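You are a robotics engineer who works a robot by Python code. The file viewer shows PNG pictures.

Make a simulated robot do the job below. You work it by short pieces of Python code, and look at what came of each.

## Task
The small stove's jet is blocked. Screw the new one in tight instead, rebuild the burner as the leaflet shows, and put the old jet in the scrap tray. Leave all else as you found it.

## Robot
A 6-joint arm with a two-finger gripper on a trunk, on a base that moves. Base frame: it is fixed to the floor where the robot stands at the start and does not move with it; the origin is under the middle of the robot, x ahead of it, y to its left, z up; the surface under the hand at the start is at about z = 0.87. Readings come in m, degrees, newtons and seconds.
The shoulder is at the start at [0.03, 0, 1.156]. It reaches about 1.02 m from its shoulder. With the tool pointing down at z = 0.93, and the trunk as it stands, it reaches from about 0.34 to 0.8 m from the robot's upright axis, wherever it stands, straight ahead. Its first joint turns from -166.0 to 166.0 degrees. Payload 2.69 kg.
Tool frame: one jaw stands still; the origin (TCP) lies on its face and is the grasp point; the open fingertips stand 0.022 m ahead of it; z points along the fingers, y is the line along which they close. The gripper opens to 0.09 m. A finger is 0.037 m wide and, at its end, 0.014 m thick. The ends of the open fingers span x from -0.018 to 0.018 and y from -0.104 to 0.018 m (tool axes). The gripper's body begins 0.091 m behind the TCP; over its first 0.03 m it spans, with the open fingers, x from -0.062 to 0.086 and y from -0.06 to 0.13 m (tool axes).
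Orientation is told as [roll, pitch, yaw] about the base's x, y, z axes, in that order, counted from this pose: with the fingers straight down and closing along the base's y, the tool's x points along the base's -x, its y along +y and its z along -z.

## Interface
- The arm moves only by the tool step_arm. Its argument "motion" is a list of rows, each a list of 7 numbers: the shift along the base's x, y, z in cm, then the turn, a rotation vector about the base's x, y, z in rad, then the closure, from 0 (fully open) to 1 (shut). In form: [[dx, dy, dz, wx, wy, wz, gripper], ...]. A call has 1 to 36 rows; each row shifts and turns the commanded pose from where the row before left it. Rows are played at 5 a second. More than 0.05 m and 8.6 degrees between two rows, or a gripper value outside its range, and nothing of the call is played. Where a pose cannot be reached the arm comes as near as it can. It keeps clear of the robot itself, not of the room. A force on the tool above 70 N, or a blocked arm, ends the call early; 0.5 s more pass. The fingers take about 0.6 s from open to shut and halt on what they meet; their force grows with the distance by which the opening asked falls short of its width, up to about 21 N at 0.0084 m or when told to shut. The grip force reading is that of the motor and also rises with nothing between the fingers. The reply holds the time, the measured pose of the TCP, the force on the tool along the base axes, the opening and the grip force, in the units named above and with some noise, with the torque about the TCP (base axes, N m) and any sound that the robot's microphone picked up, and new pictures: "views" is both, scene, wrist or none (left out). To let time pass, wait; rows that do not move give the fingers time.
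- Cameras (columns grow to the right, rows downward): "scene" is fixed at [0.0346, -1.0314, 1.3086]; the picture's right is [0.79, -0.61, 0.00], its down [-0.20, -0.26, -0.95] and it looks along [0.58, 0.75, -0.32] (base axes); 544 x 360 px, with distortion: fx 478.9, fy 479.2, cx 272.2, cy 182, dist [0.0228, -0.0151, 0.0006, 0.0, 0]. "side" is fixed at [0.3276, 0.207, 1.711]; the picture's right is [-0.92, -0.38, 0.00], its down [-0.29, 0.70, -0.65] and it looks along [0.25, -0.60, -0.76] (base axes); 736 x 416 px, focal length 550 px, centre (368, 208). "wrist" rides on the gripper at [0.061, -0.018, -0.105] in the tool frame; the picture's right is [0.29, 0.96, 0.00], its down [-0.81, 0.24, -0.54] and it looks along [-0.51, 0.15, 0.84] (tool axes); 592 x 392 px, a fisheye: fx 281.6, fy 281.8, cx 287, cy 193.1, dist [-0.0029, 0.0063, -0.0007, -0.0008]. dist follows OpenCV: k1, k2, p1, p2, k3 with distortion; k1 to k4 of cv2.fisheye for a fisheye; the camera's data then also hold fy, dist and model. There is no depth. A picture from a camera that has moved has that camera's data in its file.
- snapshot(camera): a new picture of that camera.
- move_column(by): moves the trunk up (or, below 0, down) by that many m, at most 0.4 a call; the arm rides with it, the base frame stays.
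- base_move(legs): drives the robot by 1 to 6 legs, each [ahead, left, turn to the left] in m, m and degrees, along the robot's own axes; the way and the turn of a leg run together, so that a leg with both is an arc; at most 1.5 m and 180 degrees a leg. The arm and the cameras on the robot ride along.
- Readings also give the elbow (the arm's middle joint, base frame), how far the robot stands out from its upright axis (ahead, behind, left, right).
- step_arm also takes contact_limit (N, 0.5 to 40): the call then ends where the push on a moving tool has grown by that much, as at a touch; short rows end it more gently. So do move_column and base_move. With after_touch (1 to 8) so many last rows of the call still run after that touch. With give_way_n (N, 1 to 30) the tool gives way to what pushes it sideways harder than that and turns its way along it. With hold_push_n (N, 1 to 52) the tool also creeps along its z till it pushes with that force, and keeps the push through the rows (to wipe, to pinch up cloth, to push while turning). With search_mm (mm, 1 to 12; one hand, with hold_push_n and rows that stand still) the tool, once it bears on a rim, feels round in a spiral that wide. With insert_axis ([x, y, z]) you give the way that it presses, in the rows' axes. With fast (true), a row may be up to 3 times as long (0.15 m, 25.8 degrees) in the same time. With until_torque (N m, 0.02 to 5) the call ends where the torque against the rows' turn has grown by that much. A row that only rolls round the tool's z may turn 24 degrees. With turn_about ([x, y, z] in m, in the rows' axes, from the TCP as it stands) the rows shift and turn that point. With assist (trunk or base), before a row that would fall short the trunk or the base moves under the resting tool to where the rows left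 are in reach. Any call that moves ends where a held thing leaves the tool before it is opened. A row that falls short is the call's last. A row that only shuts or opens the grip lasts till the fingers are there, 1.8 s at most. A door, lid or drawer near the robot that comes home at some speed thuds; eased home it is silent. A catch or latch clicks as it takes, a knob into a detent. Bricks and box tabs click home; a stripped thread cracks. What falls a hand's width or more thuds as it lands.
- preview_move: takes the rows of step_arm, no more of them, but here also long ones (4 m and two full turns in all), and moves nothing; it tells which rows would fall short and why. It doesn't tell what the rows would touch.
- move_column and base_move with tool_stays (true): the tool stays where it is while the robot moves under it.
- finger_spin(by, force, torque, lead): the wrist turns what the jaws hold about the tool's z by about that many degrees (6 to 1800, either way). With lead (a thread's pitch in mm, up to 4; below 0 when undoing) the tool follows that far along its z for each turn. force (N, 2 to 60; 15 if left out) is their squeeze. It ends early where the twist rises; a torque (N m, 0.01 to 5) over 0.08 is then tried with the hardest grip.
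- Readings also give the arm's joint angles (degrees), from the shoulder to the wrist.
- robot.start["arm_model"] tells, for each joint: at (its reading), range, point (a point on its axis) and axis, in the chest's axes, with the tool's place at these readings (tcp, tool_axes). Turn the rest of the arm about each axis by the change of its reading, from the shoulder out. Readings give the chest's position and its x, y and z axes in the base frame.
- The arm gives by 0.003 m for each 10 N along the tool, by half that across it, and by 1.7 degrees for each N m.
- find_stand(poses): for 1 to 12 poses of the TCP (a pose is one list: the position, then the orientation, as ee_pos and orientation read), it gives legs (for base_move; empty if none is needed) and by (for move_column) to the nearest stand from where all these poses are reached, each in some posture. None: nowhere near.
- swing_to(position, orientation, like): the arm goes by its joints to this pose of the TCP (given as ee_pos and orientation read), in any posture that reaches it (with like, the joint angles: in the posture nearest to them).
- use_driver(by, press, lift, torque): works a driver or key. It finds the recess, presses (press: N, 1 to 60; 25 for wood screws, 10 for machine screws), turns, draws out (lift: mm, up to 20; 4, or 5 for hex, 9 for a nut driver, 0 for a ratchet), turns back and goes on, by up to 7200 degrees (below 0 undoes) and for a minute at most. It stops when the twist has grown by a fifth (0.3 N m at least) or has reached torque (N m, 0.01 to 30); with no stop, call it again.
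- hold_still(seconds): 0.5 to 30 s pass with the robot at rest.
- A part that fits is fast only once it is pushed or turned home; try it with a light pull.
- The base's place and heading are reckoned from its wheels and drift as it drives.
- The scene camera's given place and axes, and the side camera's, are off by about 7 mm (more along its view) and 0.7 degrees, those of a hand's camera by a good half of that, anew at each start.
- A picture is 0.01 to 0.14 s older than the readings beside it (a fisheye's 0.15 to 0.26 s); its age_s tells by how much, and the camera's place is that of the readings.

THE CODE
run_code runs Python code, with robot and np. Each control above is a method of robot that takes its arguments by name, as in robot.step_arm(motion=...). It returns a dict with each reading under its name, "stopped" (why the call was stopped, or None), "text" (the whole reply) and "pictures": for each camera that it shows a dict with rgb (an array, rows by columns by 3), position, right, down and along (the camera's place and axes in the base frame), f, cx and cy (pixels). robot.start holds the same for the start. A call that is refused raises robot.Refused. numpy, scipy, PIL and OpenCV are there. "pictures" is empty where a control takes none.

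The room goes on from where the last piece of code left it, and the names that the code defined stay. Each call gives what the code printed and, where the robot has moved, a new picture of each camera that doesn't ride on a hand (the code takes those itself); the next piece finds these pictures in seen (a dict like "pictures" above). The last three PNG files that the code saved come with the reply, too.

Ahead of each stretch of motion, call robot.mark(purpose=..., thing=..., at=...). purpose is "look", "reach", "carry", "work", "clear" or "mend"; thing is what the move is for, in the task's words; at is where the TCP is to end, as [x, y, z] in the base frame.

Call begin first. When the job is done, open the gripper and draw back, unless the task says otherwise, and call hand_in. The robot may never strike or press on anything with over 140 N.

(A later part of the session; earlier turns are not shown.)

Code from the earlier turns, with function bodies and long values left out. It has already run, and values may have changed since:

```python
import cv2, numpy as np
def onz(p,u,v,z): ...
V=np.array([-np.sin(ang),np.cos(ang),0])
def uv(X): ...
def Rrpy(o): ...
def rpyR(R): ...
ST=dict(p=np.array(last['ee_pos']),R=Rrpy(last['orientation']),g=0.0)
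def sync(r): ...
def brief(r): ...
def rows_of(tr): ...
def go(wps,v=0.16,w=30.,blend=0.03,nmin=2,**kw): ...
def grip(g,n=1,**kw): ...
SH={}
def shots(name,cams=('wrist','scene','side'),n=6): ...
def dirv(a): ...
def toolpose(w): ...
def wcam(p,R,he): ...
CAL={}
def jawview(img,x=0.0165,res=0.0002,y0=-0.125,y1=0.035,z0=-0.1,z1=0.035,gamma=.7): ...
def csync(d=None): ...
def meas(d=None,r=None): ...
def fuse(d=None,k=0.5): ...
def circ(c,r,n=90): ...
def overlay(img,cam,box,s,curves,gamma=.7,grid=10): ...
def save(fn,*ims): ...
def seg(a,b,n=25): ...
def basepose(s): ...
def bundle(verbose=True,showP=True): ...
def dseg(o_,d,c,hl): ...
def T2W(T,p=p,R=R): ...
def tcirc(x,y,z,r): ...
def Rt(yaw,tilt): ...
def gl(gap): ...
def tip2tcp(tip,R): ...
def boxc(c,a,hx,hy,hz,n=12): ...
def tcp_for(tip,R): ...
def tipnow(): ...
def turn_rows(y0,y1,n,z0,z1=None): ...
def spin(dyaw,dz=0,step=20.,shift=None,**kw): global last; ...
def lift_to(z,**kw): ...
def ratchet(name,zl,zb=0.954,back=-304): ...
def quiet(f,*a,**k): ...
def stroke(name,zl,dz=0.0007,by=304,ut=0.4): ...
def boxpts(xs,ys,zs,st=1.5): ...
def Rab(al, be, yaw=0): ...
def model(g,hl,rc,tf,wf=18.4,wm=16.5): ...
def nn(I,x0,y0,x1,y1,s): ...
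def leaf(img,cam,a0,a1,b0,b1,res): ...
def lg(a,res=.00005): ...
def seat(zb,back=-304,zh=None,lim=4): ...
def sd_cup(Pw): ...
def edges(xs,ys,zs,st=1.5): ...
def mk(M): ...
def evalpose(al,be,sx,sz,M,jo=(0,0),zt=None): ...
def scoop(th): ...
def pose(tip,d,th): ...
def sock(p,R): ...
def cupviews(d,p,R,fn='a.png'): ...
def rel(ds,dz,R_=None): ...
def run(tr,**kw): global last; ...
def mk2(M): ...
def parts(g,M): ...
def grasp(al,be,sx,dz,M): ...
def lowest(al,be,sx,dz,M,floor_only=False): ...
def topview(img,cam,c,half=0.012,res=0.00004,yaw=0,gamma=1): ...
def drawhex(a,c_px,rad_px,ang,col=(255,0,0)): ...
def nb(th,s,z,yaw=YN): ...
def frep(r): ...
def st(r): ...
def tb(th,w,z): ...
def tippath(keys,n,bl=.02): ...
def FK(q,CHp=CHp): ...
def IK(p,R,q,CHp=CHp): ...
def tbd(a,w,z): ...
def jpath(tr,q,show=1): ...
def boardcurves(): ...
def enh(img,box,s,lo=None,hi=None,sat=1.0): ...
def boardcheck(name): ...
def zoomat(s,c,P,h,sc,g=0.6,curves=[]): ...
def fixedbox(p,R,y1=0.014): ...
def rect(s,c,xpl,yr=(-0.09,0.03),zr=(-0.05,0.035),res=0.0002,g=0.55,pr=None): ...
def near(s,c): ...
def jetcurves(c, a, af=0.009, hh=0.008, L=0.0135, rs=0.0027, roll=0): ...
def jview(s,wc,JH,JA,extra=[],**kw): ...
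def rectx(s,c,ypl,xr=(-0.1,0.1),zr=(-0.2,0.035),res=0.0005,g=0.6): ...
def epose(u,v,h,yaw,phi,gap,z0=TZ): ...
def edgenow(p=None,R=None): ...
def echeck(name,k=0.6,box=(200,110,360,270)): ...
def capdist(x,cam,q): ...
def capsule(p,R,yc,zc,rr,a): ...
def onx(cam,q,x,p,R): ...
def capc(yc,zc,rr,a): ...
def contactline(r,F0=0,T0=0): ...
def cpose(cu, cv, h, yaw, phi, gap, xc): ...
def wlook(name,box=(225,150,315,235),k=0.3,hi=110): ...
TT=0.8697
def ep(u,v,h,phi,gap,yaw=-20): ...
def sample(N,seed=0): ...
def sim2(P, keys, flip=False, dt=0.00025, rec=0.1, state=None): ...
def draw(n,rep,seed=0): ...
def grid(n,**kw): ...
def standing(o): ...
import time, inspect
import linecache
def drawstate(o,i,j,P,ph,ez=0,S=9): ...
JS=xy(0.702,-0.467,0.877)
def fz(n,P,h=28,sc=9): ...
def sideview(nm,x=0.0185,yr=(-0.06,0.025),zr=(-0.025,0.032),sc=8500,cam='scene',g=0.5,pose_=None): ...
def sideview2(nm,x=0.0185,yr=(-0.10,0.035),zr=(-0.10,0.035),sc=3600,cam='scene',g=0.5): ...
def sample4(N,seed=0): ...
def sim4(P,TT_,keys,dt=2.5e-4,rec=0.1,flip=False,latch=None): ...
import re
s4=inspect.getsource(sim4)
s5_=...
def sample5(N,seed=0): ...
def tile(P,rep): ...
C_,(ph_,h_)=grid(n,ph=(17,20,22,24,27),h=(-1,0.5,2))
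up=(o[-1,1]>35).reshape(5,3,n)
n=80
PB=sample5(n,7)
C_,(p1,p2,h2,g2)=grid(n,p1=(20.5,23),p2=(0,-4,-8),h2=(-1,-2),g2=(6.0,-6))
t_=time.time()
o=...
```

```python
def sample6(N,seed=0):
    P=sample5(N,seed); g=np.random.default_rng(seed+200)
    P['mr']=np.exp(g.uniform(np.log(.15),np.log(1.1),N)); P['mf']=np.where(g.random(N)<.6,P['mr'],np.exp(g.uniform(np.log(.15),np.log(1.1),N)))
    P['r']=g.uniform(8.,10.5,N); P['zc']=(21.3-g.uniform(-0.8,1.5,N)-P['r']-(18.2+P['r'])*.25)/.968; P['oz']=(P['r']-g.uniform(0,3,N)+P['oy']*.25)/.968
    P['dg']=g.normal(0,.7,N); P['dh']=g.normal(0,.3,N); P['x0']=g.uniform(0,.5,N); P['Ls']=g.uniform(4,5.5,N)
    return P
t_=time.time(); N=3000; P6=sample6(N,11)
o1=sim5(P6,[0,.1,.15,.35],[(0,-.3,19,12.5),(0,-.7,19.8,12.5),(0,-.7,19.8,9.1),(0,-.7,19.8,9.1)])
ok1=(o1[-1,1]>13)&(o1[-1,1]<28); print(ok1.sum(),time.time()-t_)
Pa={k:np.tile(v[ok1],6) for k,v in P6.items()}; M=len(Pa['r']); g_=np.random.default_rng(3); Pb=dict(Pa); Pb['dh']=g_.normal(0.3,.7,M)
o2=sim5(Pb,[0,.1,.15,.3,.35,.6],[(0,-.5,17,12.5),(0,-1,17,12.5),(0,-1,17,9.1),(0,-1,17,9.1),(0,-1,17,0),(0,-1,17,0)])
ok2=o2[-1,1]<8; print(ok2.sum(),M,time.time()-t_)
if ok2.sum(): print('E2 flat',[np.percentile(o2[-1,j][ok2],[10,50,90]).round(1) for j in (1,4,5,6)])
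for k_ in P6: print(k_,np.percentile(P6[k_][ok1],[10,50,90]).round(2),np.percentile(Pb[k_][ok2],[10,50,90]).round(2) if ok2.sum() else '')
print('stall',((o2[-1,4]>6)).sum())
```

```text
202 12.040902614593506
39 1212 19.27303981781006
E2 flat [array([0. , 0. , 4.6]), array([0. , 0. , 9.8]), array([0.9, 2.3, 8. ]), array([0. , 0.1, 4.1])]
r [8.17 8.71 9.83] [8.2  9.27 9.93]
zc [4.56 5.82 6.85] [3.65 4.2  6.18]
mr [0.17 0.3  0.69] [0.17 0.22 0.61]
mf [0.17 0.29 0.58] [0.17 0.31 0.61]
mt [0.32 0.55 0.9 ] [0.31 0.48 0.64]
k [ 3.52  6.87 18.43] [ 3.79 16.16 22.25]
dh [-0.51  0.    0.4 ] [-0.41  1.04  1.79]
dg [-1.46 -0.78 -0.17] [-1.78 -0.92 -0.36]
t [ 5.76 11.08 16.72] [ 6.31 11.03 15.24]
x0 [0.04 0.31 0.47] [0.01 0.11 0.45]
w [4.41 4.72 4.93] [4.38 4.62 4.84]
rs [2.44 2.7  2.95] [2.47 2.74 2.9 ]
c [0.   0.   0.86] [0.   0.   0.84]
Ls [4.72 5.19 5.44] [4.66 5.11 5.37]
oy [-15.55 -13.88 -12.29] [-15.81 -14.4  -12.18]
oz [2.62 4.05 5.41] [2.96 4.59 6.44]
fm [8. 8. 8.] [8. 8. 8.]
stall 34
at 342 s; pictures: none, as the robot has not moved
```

```python
def post(n,seed):
    g=np.random.default_rng(seed); ia=np.where(ok1)[0]; ib=np.where(ok2)[0]
    A={k:np.r_[P6[k][g.choice(ia,n//2)] if i==0 else None] for i,k in enumerate(['r'])}
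    i1=g.choice(ia,n//2); i2=g.choice(ib,n-n//2)
    Q={k:np.r_[P6[k][i1],Pb[k][i2]] for k in P6}; Q['dh']=g.normal(0.2,.6,n); Q['dg']=g.normal(0,.7,n); return Q
n=60; PB=post(n,1)
C_,(p1,h1,p3,dr)=grid(n,p1=(21,24),h1=(-1.5,),p3=(12,8,4),dr=(5,7,9,11))
t_=time.time()
o=sim5(tile(PB,len(C_)),[0,.1,.15,.4,.7,1.1,1.15,1.4,1.6],[(0,0.2,p1-1,12.5),(0,h1,p1,12.4),(0,h1,p1,-6),(0,h1,p1,-6),(dr*.15,h1,p3,-6),(dr,h1,p3,-6),(dr,h1,p3,-6),(dr,12,p3,-6),(dr,12,p3,-6)],rec=.05); print(time.time()-t_)
S_=standing(o).reshape(-1,n)
for c,a,b,c3,d in zip(C_,np.percentile(o[8,1].reshape(-1,n),[10,50],axis=1).T,np.percentile(o[14,1].reshape(-1,n),[10,50],axis=1).T,np.percentile(o[22,1].reshape(-1,n),[10,50,90],axis=1).T,S_.mean(1)): print(c,a.round(0),b.round(0),c3.round(0),'stand',d.round(2))
```

```text
40.12335538864136
(21, -1.5, 12, 5) [19. 47.] [46. 58.] [60. 76. 80.] stand 0.83
(21, -1.5, 12, 7) [19. 47.] [52. 60.] [60. 84. 88.] stand 0.83
(21, -1.5, 12, 9) [19. 47.] [54. 60.] [60. 90. 94.] stand 0.8
(21, -1.5, 12, 11) [19. 47.] [55. 62.] [60. 92. 99.] stand 0.67
(21, -1.5, 8, 5) [19. 47.] [52. 60.] [68. 81. 87.] stand 0.9
(21, -1.5, 8, 7) [19. 47.] [55. 62.] [67. 88. 93.] stand 0.88
(21, -1.5, 8, 9) [19. 47.] [57. 63.] [86. 91. 96.] stand 0.87
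(21, -1.5, 8, 11) [19. 47.] [58. 64.] [ 87.  94. 107.] stand 0.77
(21, -1.5, 4, 5) [19. 47.] [53. 61.] [66. 83. 90.] stand 0.9
(21, -1.5, 4, 7) [19. 47.] [54. 63.] [75. 90. 96.] stand 0.88
(21, -1.5, 4, 9) [19. 47.] [55. 64.] [ 81.  92. 101.] stand 0.82
(21, -1.5, 4, 11) [19. 47.] [56. 65.] [ 80.  93. 107.] stand 0.7
(24, -1.5, 12, 5) [29. 44.] [53. 58.] [68. 76. 80.] stand 0.9
(24, -1.5, 12, 7) [29. 44.] [54. 60.] [71. 84. 88.] stand 0.9
(24, -1.5, 12, 9) [29. 44.] [56. 60.] [71. 90. 95.] stand 0.88
(24, -1.5, 12, 11) [29. 44.] [58. 61.] [ 71.  92. 103.] stand 0.73
(24, -1.5, 8, 5) [29. 44.] [55. 60.] [74. 81. 89.] stand 0.93
(24, -1.5, 8, 7) [29. 44.] [56. 62.] [85. 89. 92.] stand 0.95
(24, -1.5, 8, 9) [29. 44.] [58. 63.] [89. 91. 97.] stand 0.97
(24, -1.5, 8, 11) [29. 44.] [59. 64.] [ 90.  94. 106.] stand 0.87
(24, -1.5, 4, 5) [29. 44.] [56. 62.] [70. 84. 90.] stand 0.93
(24, -1.5, 4, 7) [29. 44.] [57. 63.] [80. 90. 97.] stand 0.92
(24, -1.5, 4, 9) [29. 44.] [58. 64.] [ 87.  93. 102.] stand 0.85
(24, -1.5, 4, 11) [29. 44.] [60. 66.] [ 85.  94. 111.] stand 0.72
at 342 s; pictures: none, as the robot has not moved
```

```python
w80=wcam(ST['p'],ST['R'],CAL['he'])
A=onz(w80,259.6,155.4,0.8752); B=onz(w80,274.8,157.8,0.8752); print(uv(A),uv(B))
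Pp=[onz(w80,*p,0.8757) for p in [(253.5,144.6),(268,147),(250,164),(264.5,166.8)]]
for i in (0,2):
    dd=Pp[i+1]-Pp[i]; print(np.degrees(np.arctan2(dd[1],dd[0])))
print(edgenow())
Y=-17.5; uu=0.6998
tr=[ep(uu,-0.4585,0.0165,12.4,0.032,-16.3),ep(uu,-0.459,0.0125,13.3,0.022,-16.8),ep(uu,-0.4594,0.008,14.2,0.019,-17.3),ep(uu,-0.4597,0.0045,14.5,0.019,Y),ep(uu,-0.4598,0.003,14.5,0.019,Y)]
robot.mark(purpose='mend',thing='fallen new jet: fingertips round it',at=[float(x) for x in tr[-1][0]])
r=run(tr)
s81,wc=wlook('s81',box=(235,130,315,210),hi=150,k=0.4)
```

```text
[ 0.704  -0.4722  0.8752] [ 0.7042 -0.464   0.8752]
74.51900296005748
71.68690656125229
[ 0.6988 -0.4581  0.8878]
t 343.0 pos [0.5689, -0.6181, 0.8928] ori [14.7, 0.4, -17.5] F [0.4, 1.0, 1.0] T [0.03, 0.01, 0.02] gap 0.018 gf 0.0 J [44.2, 65.8, 0.0, 55.3, 14.0, 66.4, -33.5] stop None
   > joints allow a turn about the tool's z of: [200.0, -140.0]
   cmd [ 0.5693 -0.6177  0.894 ] [ 14.5   0.  -17.5] err mm [-0.4355 -0.389  -1.1992]
   meas [ 0.568  -0.6181  0.8932] [ 14.6326   0.4008 -17.4407] diff mm [-1.354  -0.3892 -0.8353]
edge [ 0.6993 -0.4601  0.8724]
at 343 s; pictures: scene, side, a.png
```

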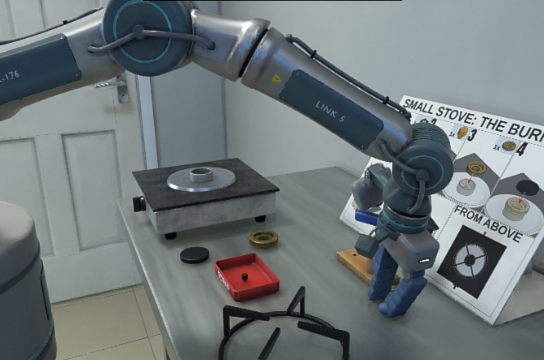

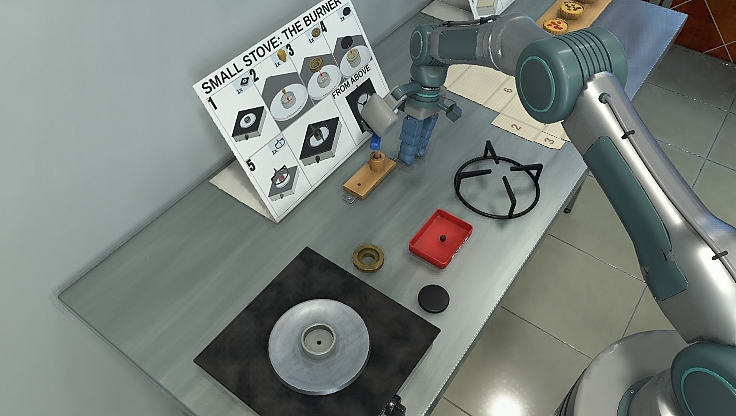

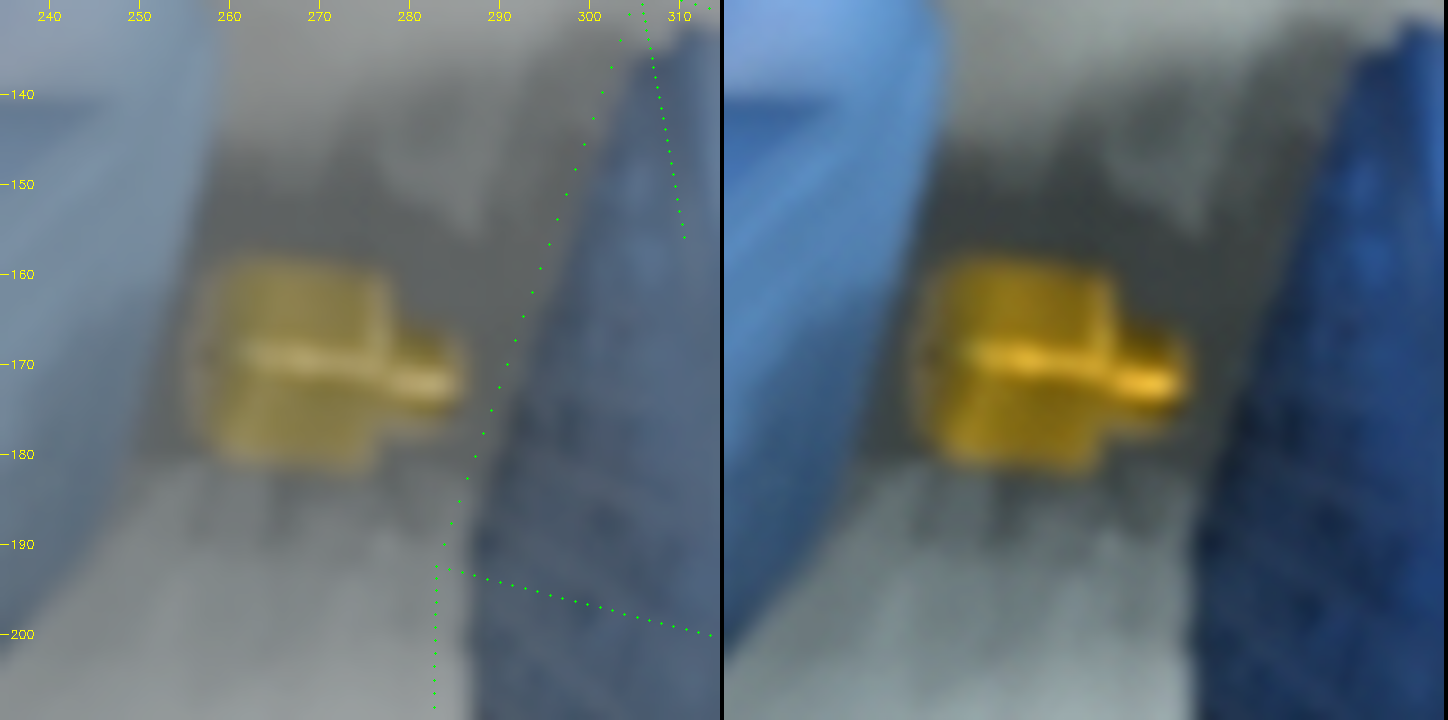

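```python
uu=0.6998; ve=-0.4625
tr=[ep(uu,-0.4608,0.0015,14.8,0.0157,Y),ep(uu,-0.4616,0.0009,16,0.0157,Y),ep(uu,-0.4621,0.0007,17.3,0.0124,Y),ep(uu,ve,0.0006,19,0.0124,Y),ep(uu,ve,0.0004,20.6,0.0124,Y),ep(uu,ve,0.0001,21.5,0.0124,Y),ep(uu,ve,-0.0003,21.8,0.0092,Y),ep(uu,ve,-0.0003,21.8,0.0092,Y),ep(uu,ve,-0.0003,21.8,0.0092,Y)]
robot.mark(purpose='mend',thing='fallen new jet: stand it on its tip',at=[float(x) for x in tr[-1][0]])
r=run(tr)
s82=shots('s82',n=20)
p1_,R1_=np.array(r['ee_pos']),Rrpy(r['orientation']); print((edgenow(p1_,R1_)[2]-TT)*1000,(edgenow(*toolpose(s82['wrist']))[2]-TT)*1000)
save('a.png',*[enh(SH[n]['wrist']['rgb'],(255,145,310,200),9,0,130,1.4) for n in ('s68','s69','s82')])
```

```text
t 344.9 pos [0.5673, -0.6246, 0.8911] ori [21.7, -0.1, -17.4] F [-0.8, -0.3, 4.6] T [0.02, 0.03, 0.0] gap 0.0096 gf 2.6 J [46.5, 69.9, 0.0, 48.5, 19.7, 73.4, -37.1] stop None
   > mean force: [-0.24, -0.64, 4.21]
   > joints allow a turn about the tool's z of: [210.0, -130.0]
   cmd [ 0.5679 -0.6229  0.8898] [ 21.8   0.  -17.5] err mm [-0.5956 -1.7272  1.2733]
0.9591145595391204 -0.2981036284590566
at 345 s; pictures: scene, side, a.png
```

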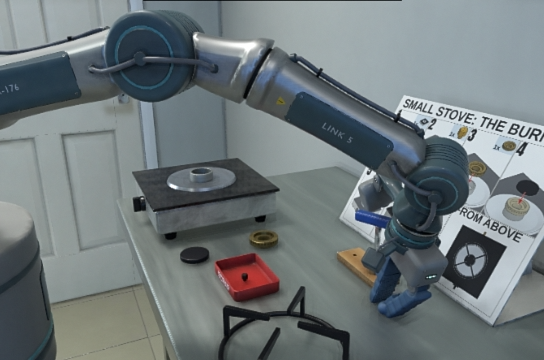

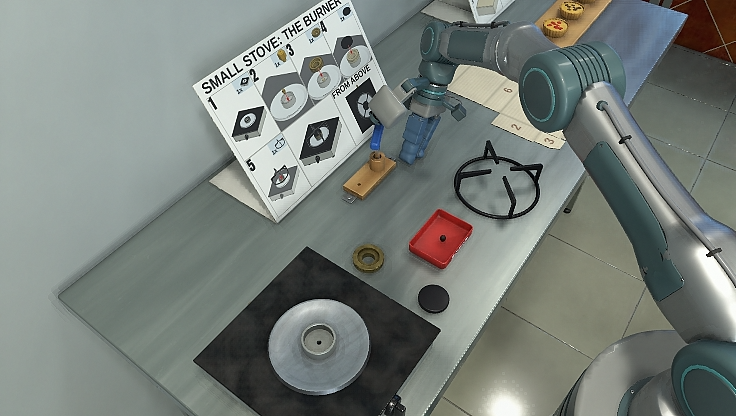

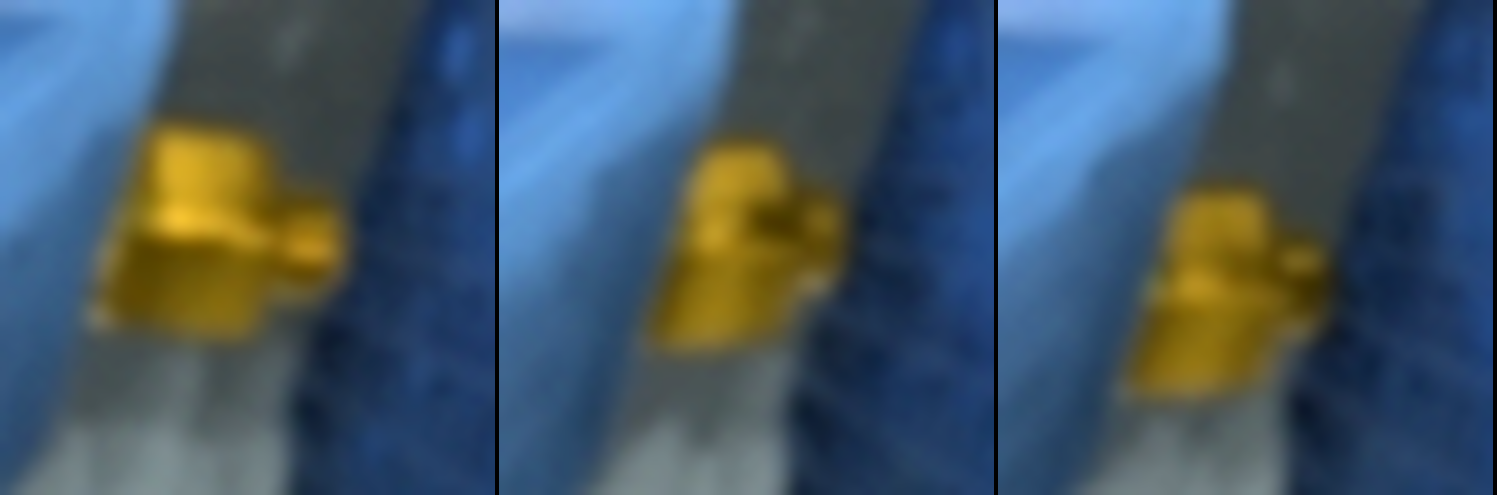

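```python
tr=[ep(uu,ve,-0.0005,22.3,0.0,Y),ep(uu,ve,-0.0007,22.6,0.0,Y),ep(uu,ve,-0.0007,22.6,0.0,Y),ep(uu,ve,-0.0007,22.6,0.0,Y)]
r=run(tr)
s83=shots('s83',n=20)
p1_,R1_=np.array(r['ee_pos']),Rrpy(r['orientation']); print((edgenow(p1_,R1_)[2]-TT)*1000,(edgenow(*toolpose(s83['wrist']))[2]-TT)*1000)
save('a.png',*[enh(SH[n]['wrist']['rgb'],(260,145,315,200),9,0,130,1.4) for n in ('s75','s82','s83')])
```

```text
t 345.9 pos [0.5669, -0.6245, 0.8919] ori [22.6, -0.2, -17.5] F [-0.7, -0.9, 5.9] T [-0.01, 0.0, 0.01] gap 0.0002 gf 15.1 J [46.8, 70.3, 0.0, 47.7, 20.5, 74.1, -37.5] stop None
   > mean force: [-0.34, -0.44, 7.9]
   > joints allow a turn about the tool's z of: [210.0, -130.0]
   cmd [ 0.5678 -0.6231  0.8893] [ 22.6   0.  -17.5] err mm [-0.9101 -1.356   2.5894]
1.889498962791003 1.188400290232372
at 346 s; pictures: scene, side, a.png
```

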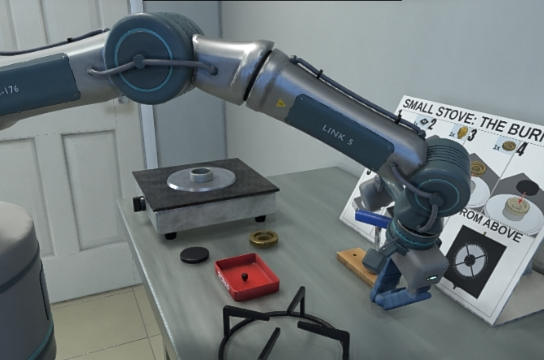

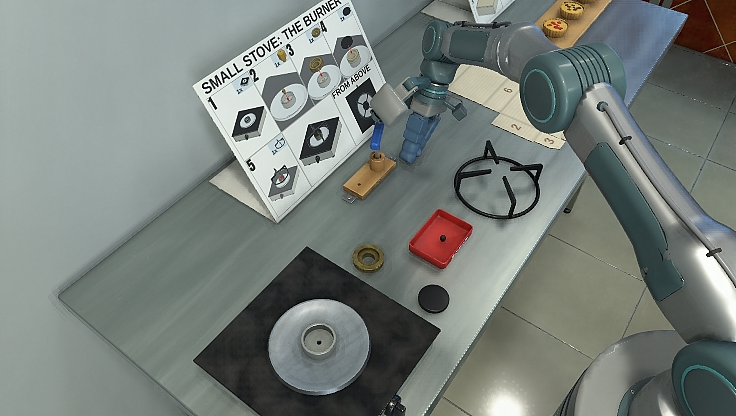

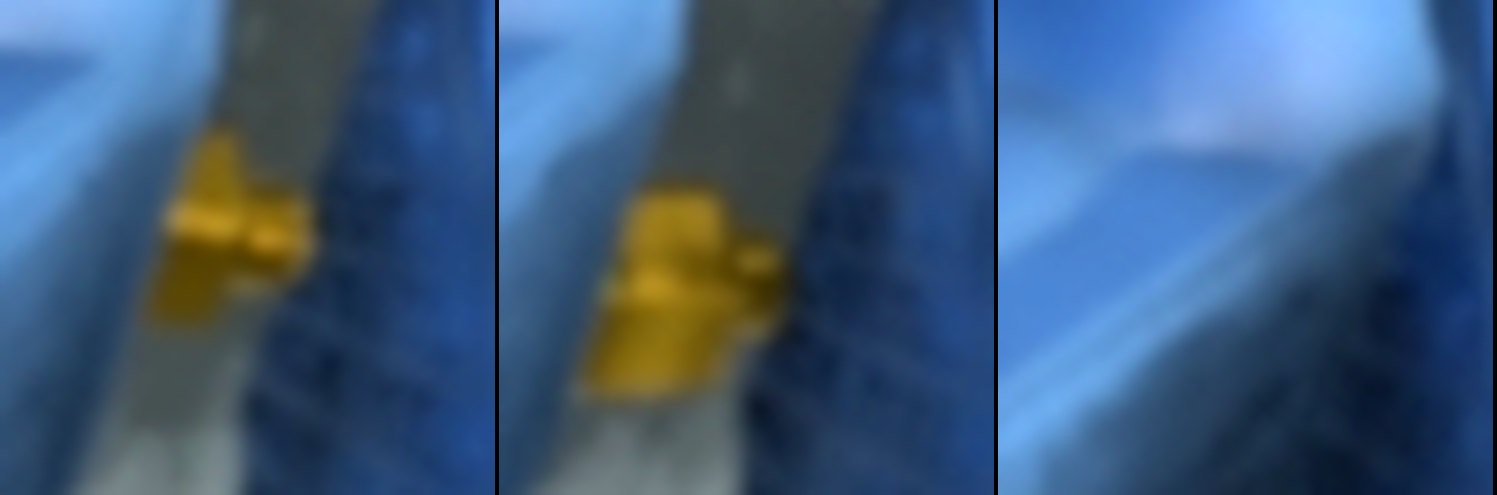

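```python
tr=[ep(uu,ve+d,h,f,0.0,Y) for d,h,f in ((0.0001,-0.0006,21.3),(0.0003,-0.0005,18.5),(0.0006,-0.0005,15.3),(0.0009,-0.0005,12.2),(0.0014,-0.0005,9.6),(0.0024,-0.0005,8.3),(0.0038,-0.0004,8),(0.0053,-0.0003,8),(0.0066,-0.0002,8),(0.0073,-0.0002,8))]
r=run(tr)
s84=shots('s84',n=20)
p1_,R1_=np.array(r['ee_pos']),Rrpy(r['orientation']); print(edgenow(p1_,R1_),(edgenow(p1_,R1_)[2]-TT)*1000,(edgenow(*toolpose(s84['wrist']))[2]-TT)*1000)
save('a.png',zoomat('s83','scene',JS,20,18,0.5),zoomat('s84','scene',JS,20,18,0.5))
```

```text
t 347.0 pos [0.5687, -0.6239, 0.8916] ori [18.8, 0.1, -17.6] F [-1.5, -1.2, 1.9] T [0.01, -0.02, 0.0] gap 0.0002 gf 16.4 J [45.6, 68.2, 0.0, 51.2, 17.5, 70.4, -35.8] stop stopped in row 4: the held thing left the tool; the commanded pose is now the measured one
   > joints allow a turn about the tool's z of: [200.0, -130.0]
   > stopped in row 4: the held thing left the tool; the commanded pose is now the measured one
   cmd [ 0.5712 -0.6109  0.8913] [  8.    0.  -17.5] err mm [ -2.4606 -12.9914   0.3141]
   stopped at [ 0.5689 -0.6238  0.8921]
[ 0.7007 -0.4644  0.8708] 1.073747997690666 1.9632396755024928
at 347 s; pictures: scene, side, a.png
```

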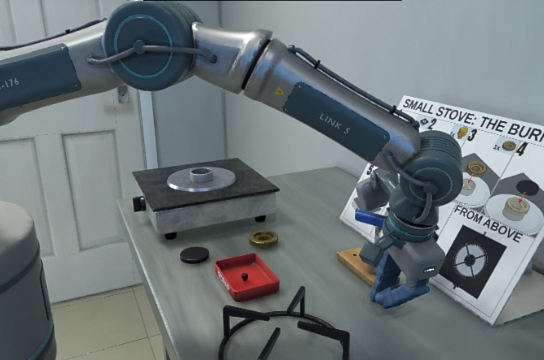

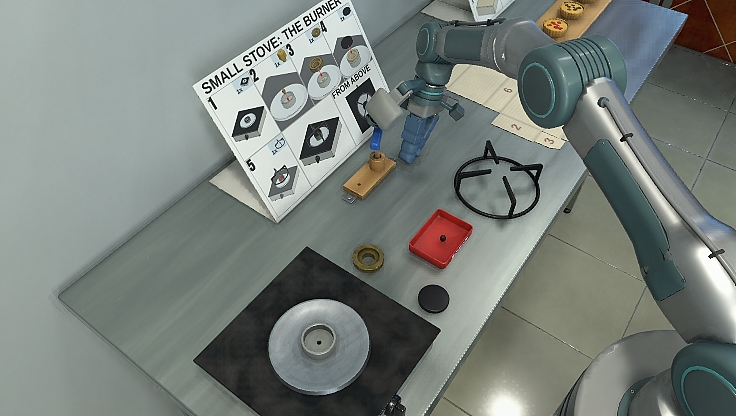

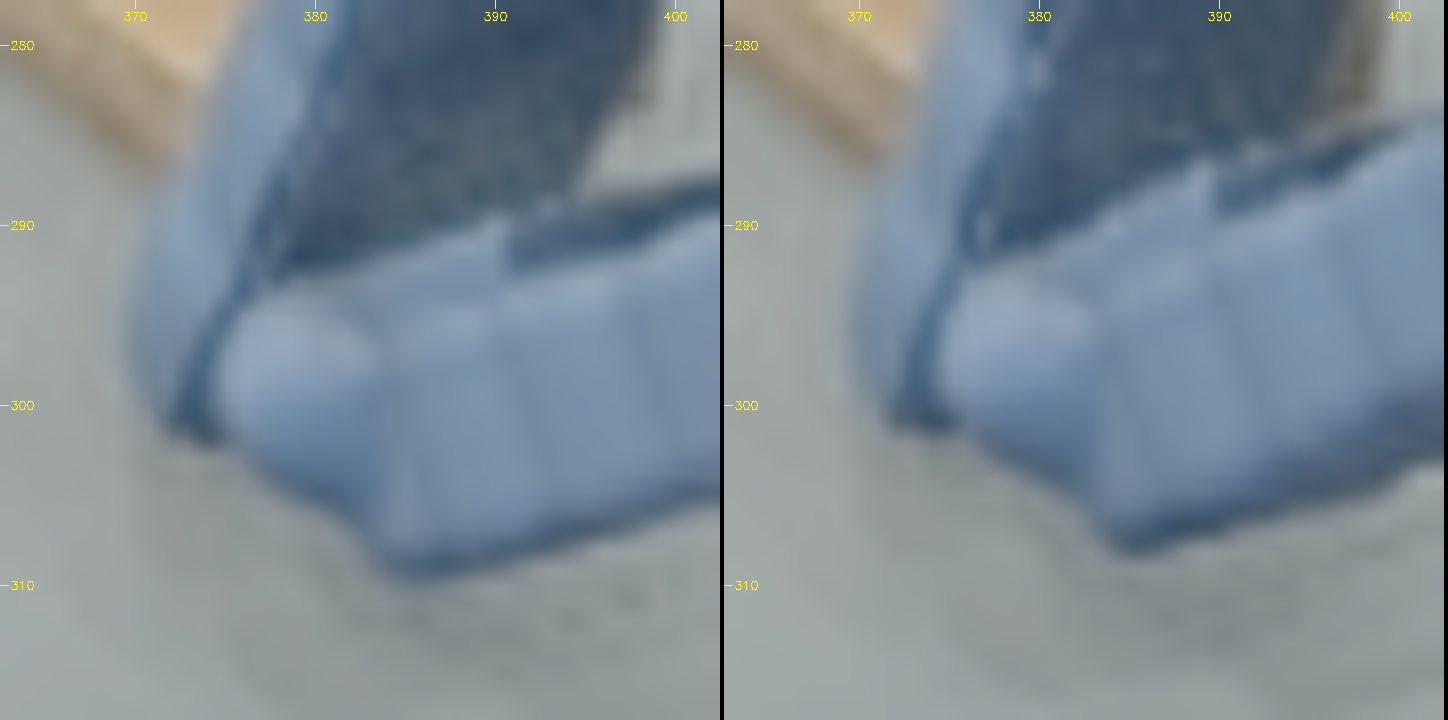

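```python
e=edgenow(); print(e,rpyR(ST['R'])); f0=rpyR(ST['R'])[0]; h0=e[2]-TT
tr=[ep(e[0],e[1]+d,h0+h,f,0.0,Y) for d,h,f in ((0.0,-0.0012,f0),(0.0001,-0.0018,f0-1.3),(0.0004,-0.0019,15),(0.0007,-0.0019,12),(0.0012,-0.0019,9.6),(0.0022,-0.0018,8.3),(0.0036,-0.0017,8),(0.0051,-0.0016,8),(0.0064,-0.0015,8),(0.0071,-0.0015,8))]
r=run(tr)
s85=shots('s85',n=20)
p1_,R1_=np.array(r['ee_pos']),Rrpy(r['orientation']); print(edgenow(p1_,R1_),(edgenow(p1_,R1_)[2]-TT)*1000,(edgenow(*toolpose(s85['wrist']))[2]-TT)*1000)
save('a.png',zoomat('s84','scene',JS,20,18,0.5),zoomat('s85','scene',JS,20,18,0.5))
```

```text
[ 0.7009 -0.4643  0.8712] [ 18.7463  -0.0189 -17.5096]
t 349.8 pos [0.5719, -0.6126, 0.8933] ori [9.0, -0.1, -17.3] F [-1.0, -0.6, 4.0] T [0.46, -0.27, 0.07] gap 0.0002 gf 16.3 J [42.1, 63.2, 0.0, 60.1, 9.5, 60.5, -30.0] stop None
   > joints allow a turn about the tool's z of: [200.0, -140.0]
   cmd [ 0.5718 -0.6131  0.8915] [  8.    0.  -17.5] err mm [0.1099 0.5243 1.7957]
[ 0.701  -0.4563  0.8716] 1.8708896022766597 0.6267023774855218
at 350 s; pictures: scene, side, a.png
```

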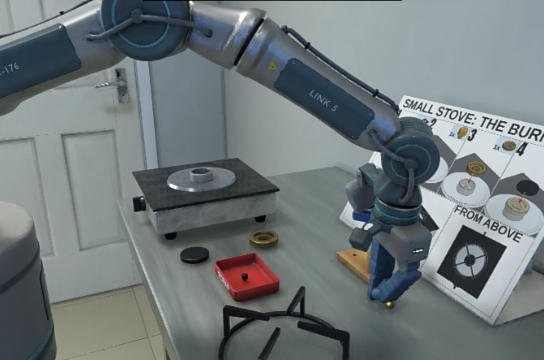

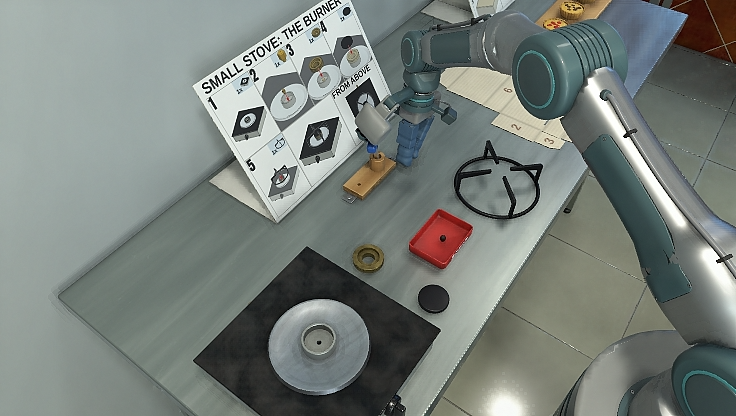

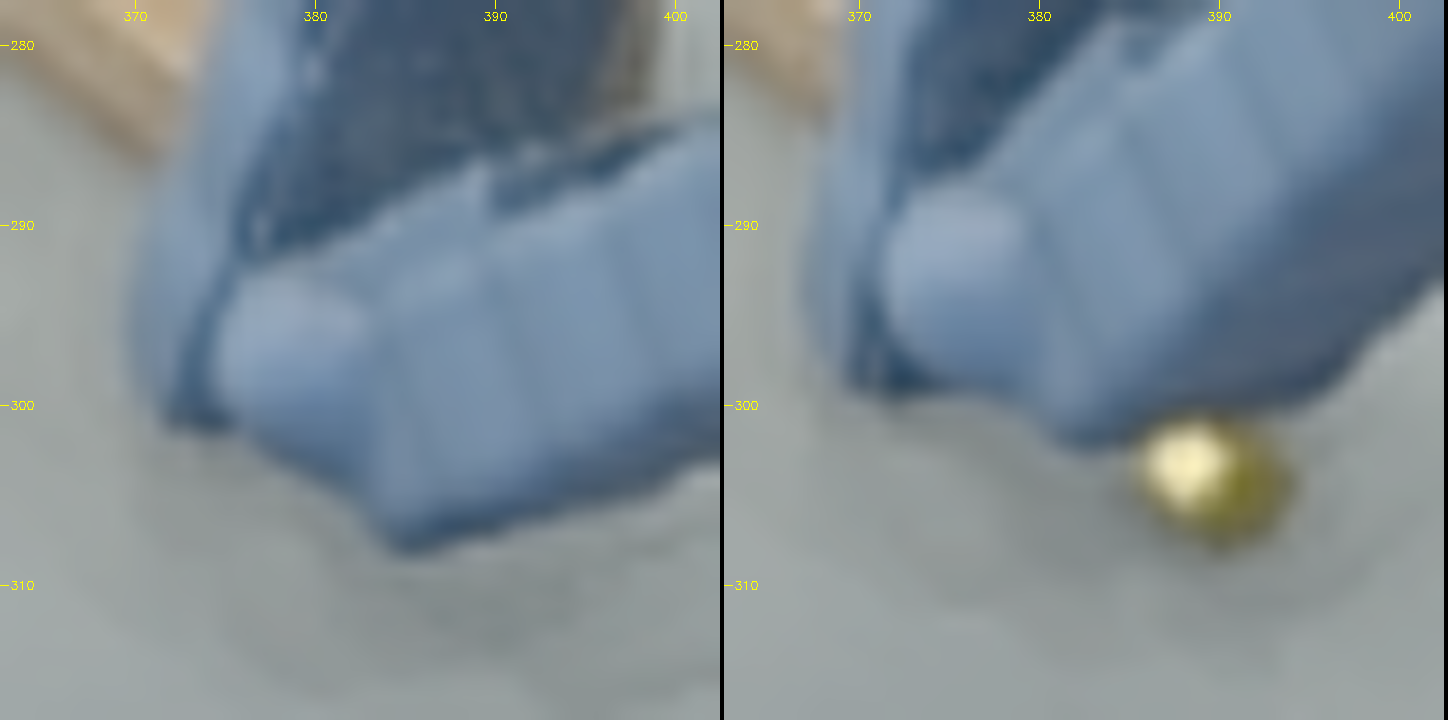

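```python
e=edgenow(); h0=e[2]-TT
tr=[ep(e[0],e[1],0.004,8.6,0,Y),ep(e[0],e[1]-0.0005,0.010,9.2,0,Y),ep(e[0],e[1]-0.002,0.016,10,0.0,Y),ep(e[0],e[1]-0.005,0.020,11,0.016,Y),ep(e[0],e[1]-0.008,0.021,12,0.034,Y),ep(e[0],e[1]-0.009,0.021,12,0.034,Y)]
robot.mark(purpose='mend',thing='fallen new jet: lift off it to see it',at=[float(x) for x in tr[-1][0]])
r=run(tr)
s86,wc=wlook('s86',box=(205,120,315,230),hi=170,k=0.5)
save('b.png',zoomat('s85','scene',JS-V*.01,14,25,0.6),zoomat('s86','side',JS-V*.01,30,12,0.6))
```

```text
t 351.1 pos [0.5695, -0.6231, 0.9122] ori [11.8, -0.2, -17.8] F [0.5, -1.1, -0.2] T [0.01, -0.02, 0.02] gap 0.0341 gf 0.1 J [43.5, 63.2, 0.0, 57.0, 11.7, 65.1, -31.5] stop None
   > joints allow a turn about the tool's z of: [200.0, -140.0]
   cmd [ 0.5692 -0.6233  0.9122] [ 12.    0.  -17.5] err mm [ 0.2961  0.2105 -0.0192]
   meas [ 0.5706 -0.6227  0.9127] [ 11.8009  -0.1975 -17.7712] diff mm [1.4211 0.6352 0.5286]
edge [ 0.7016 -0.4658  0.891 ]
at 351 s; pictures: scene, side, a.png, b.png
```

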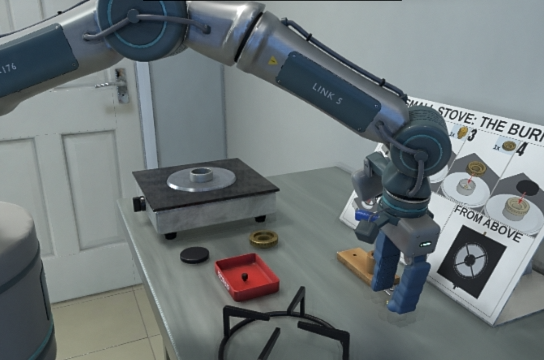

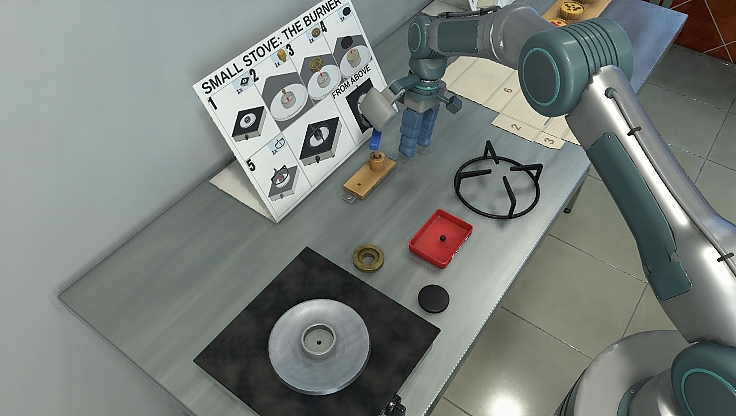

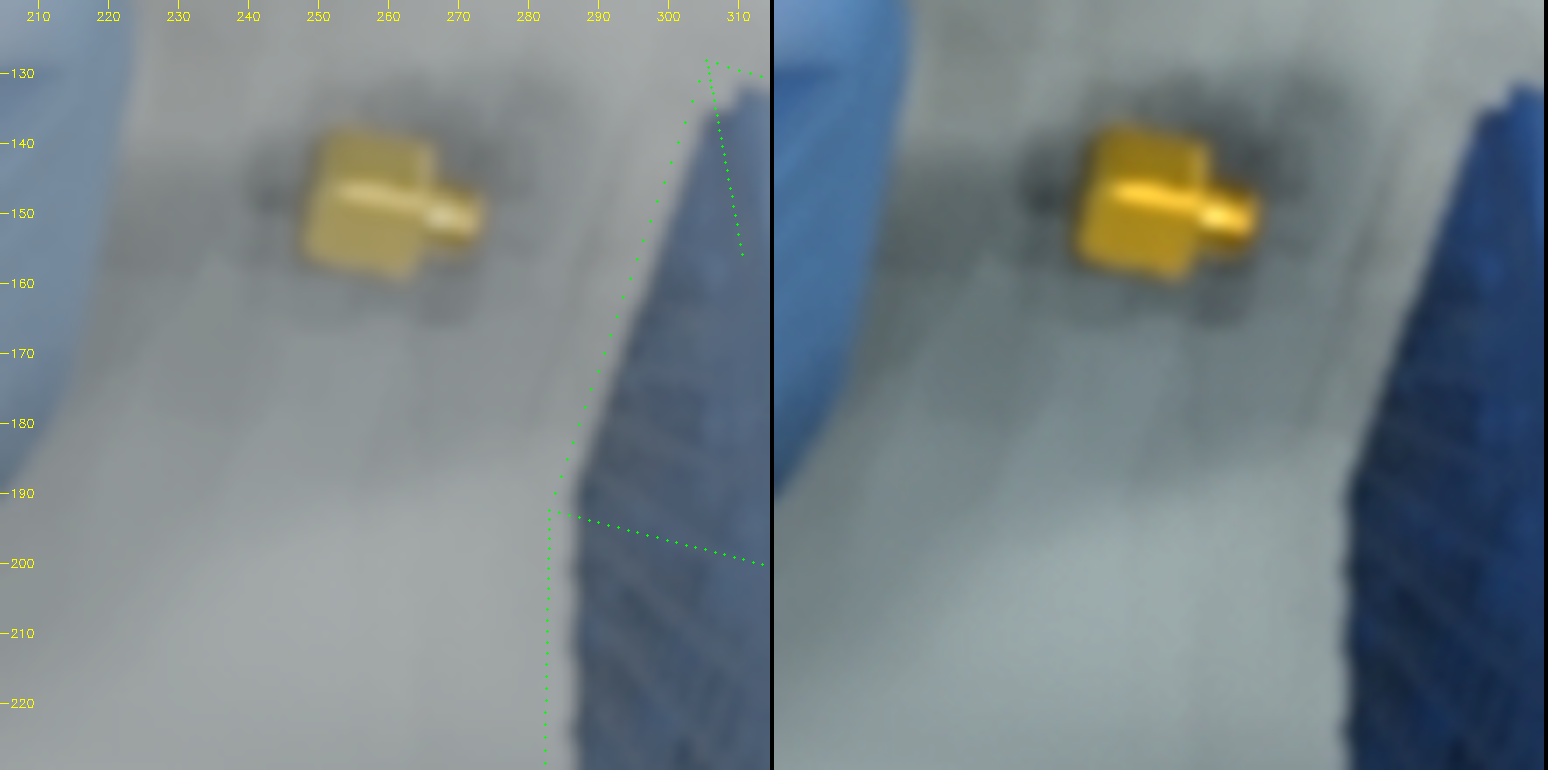

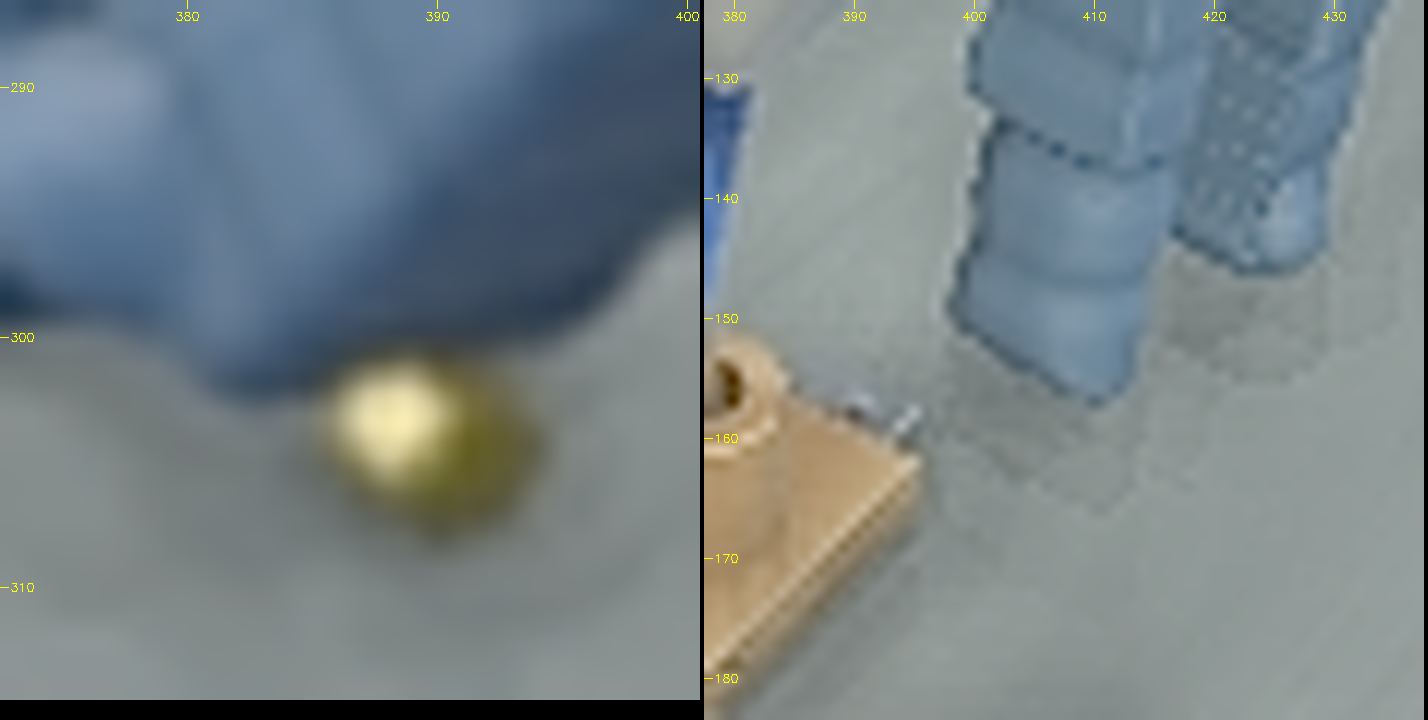

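```python
A=onz(wc,257.6,148.8,0.8752); B=onz(wc,272.6,151.0,0.8752); print(uv(A),uv(B))
Pp=[onz(wc,*p,0.8757) for p in [(252,138.2),(265.8,140.6),(249,157),(262,159.6)]]
for i in (0,2):
    dd=Pp[i+1]-Pp[i]; print(np.degrees(np.arctan2(dd[1],dd[0])))
Y=-18; uu=uv(A)[0]-0.004; vt=uv(B)[1]; print(uu,vt)
tr=[ep(uu+.001,vt+0.0068,0.0185,12.4,0.028,-17.6),ep(uu+.0005,vt+0.0060,0.0135,13.3,0.022,-17.8),ep(uu,vt+0.005,0.0085,14.2,0.019,Y),ep(uu,vt+0.0044,0.0048,14.5,0.019,Y),ep(uu,vt+0.0042,0.003,14.5,0.019,Y)]
robot.mark(purpose='mend',thing='fallen new jet: fingertips round it',at=[float(x) for x in tr[-1][0]])
r=run(tr)
s87,wc=wlook('s87',box=(235,130,315,210),hi=150,k=0.4)
save('b.png',*[enh(SH[n]['wrist']['rgb'],(245,145,305,195),12,0,150,1.3) for n in ('s81','s87')])
```

```text
[ 0.7043 -0.4811  0.8752] [ 0.7046 -0.473   0.8752]
72.76514463382863
70.13458291299496
0.7002719535573224 -0.473042655661466
t 352.5 pos [0.5664, -0.6258, 0.8931] ori [14.5, -0.2, -18.0] F [-1.0, 0.6, -0.7] T [0.01, 0.02, 0.0] gap 0.0191 gf 0.0 J [44.7, 65.9, 0.0, 54.9, 14.2, 66.1, -33.6] stop None
   > joints allow a turn about the tool's z of: [200.0, -140.0]
   cmd [ 0.5676 -0.6266  0.894 ] [ 14.5   0.  -18. ] err mm [-1.2066  0.7935 -0.8992]
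   meas [ 0.5668 -0.6255  0.8937] [ 14.4855  -0.1558 -17.9284] diff mm [-0.8334  1.1392 -0.2503]
edge [ 0.6999 -0.4685  0.8726]
at 352 s; pictures: scene, side, a.png, b.png
```

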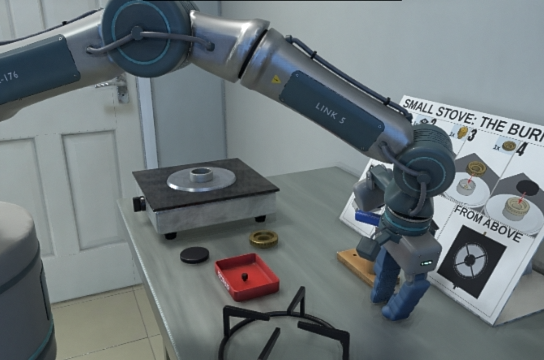

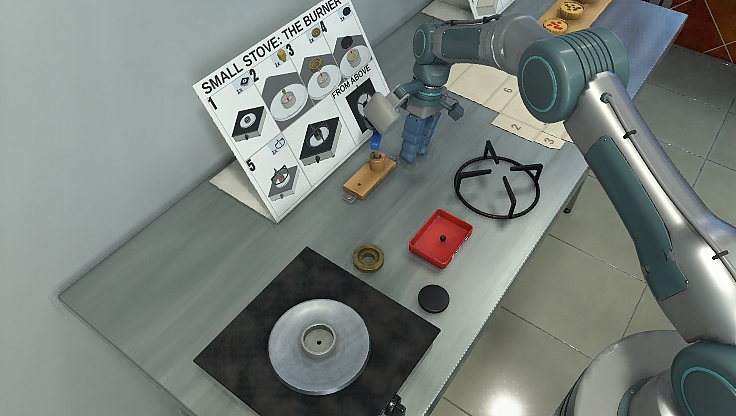

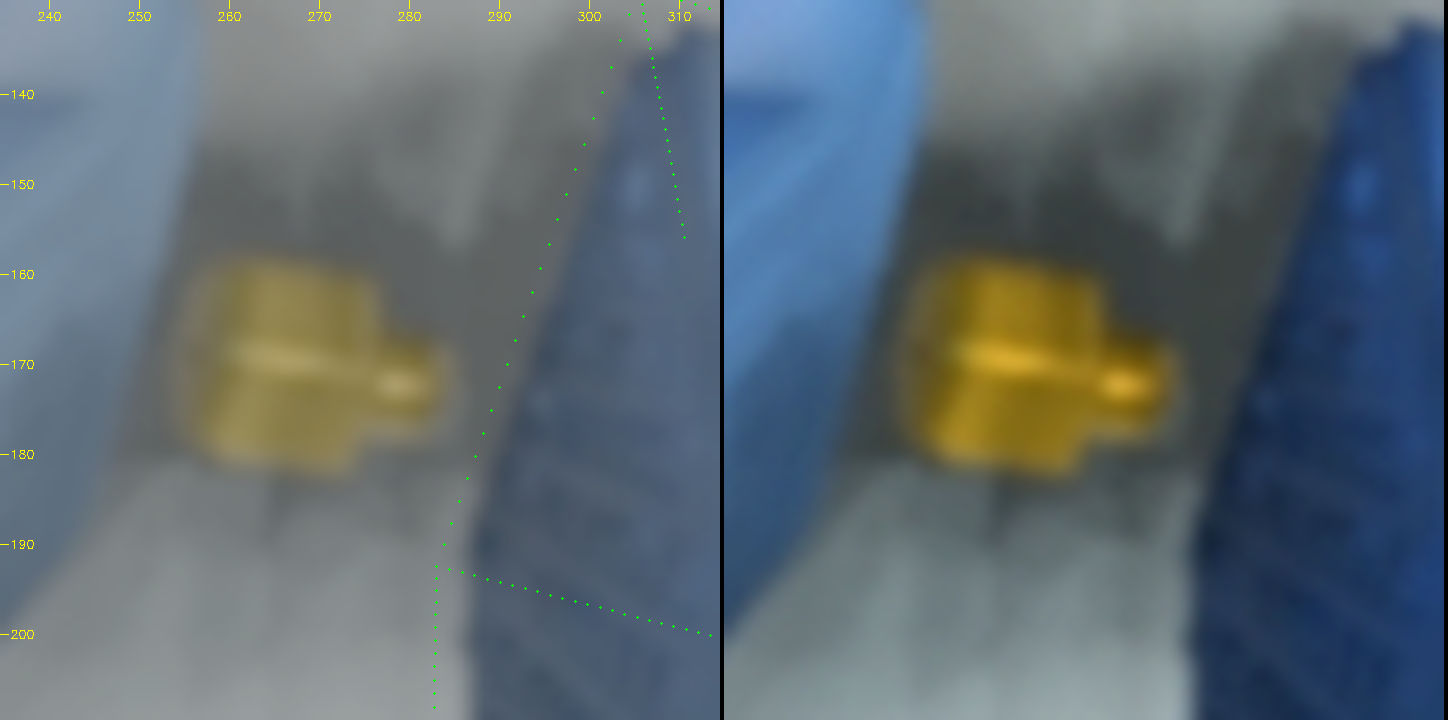

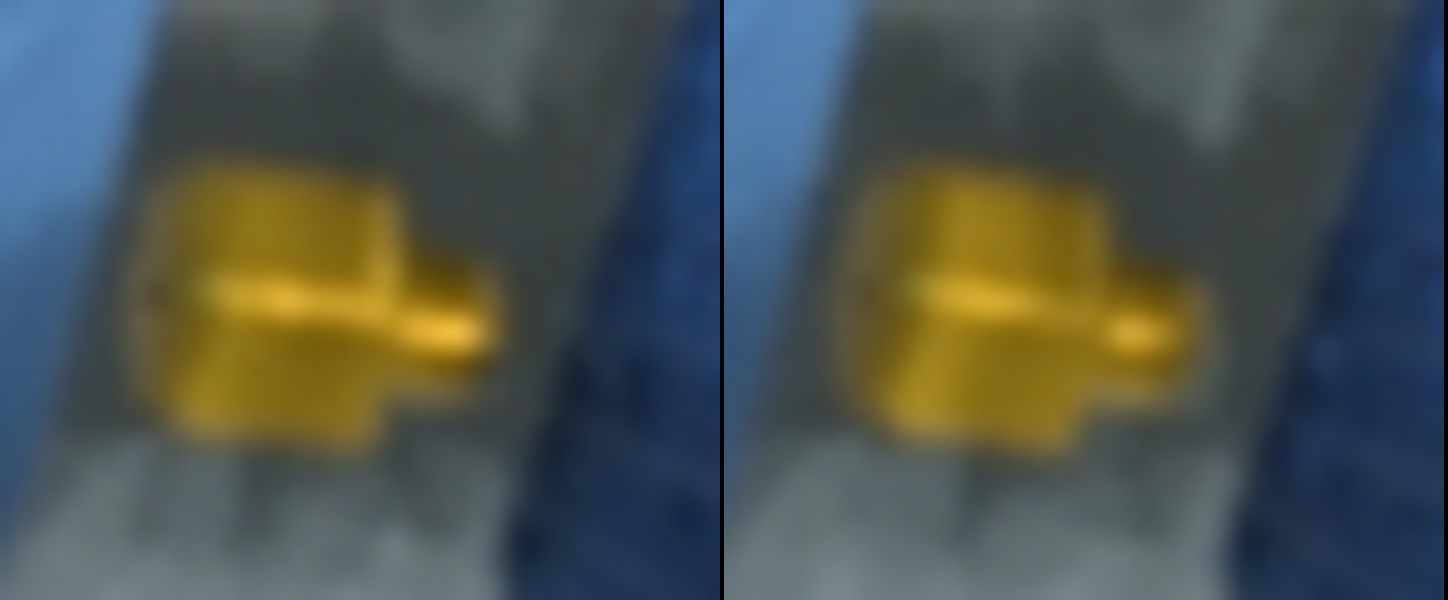

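```python
uu=0.7000; ve=-0.4716; Y=-18.5
tr=[ep(uu,ve+.0020,0.0015,14.8,0.0157,Y),ep(uu,ve+.001,0.0009,16,0.0157,Y),ep(uu,ve+.0004,0.0007,17.3,0.0124,Y),ep(uu,ve,0.0006,19,0.0124,Y),ep(uu,ve,0.0004,20.6,0.0124,Y),ep(uu,ve,0.0001,21.5,0.0124,Y),ep(uu,ve,-0.0003,21.8,0.0092,Y),ep(uu,ve,-0.0003,21.8,0.0092,Y),ep(uu,ve,-0.0003,21.8,0.0092,Y)]
robot.mark(purpose='mend',thing='fallen new jet: stand it on its tip',at=[float(x) for x in tr[-1][0]])
r=run(tr)
def eh(nm):
    d=SH[nm]; r=d['r']; e=edgenow(np.array(r['ee_pos']),Rrpy(r['orientation'])); print(nm,e,'h',round((e[2]-TT)*1000,1),round((edgenow(*toolpose(d['wrist']))[2]-TT)*1000,1))
s88=shots('s88',n=20); eh('s88')
save('a.png',*[enh(SH[n]['wrist']['rgb'],(255,145,310,200),9,0,130,1.4) for n in ('s69','s82','s88')])
```

```text
t 354.3 pos [0.5649, -0.6318, 0.89] ori [21.8, 0.0, -18.2] F [0.1, -1.1, 1.5] T [0.01, -0.04, 0.04] gap 0.01 gf 2.0 J [47.0, 70.5, 0.0, 47.1, 19.7, 74.0, -36.5] stop None
   > mean force: [0.4, -0.48, 1.66]
   > joints allow a turn about the tool's z of: [200.0, -130.0]
   cmd [ 0.5658 -0.6317  0.8898] [ 21.8   0.  -18.5] err mm [-0.8991 -0.0828  0.1733]
s88 [ 0.6991 -0.4719  0.8696] h -0.1 1.3
at 354 s; pictures: scene, side, a.png
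```

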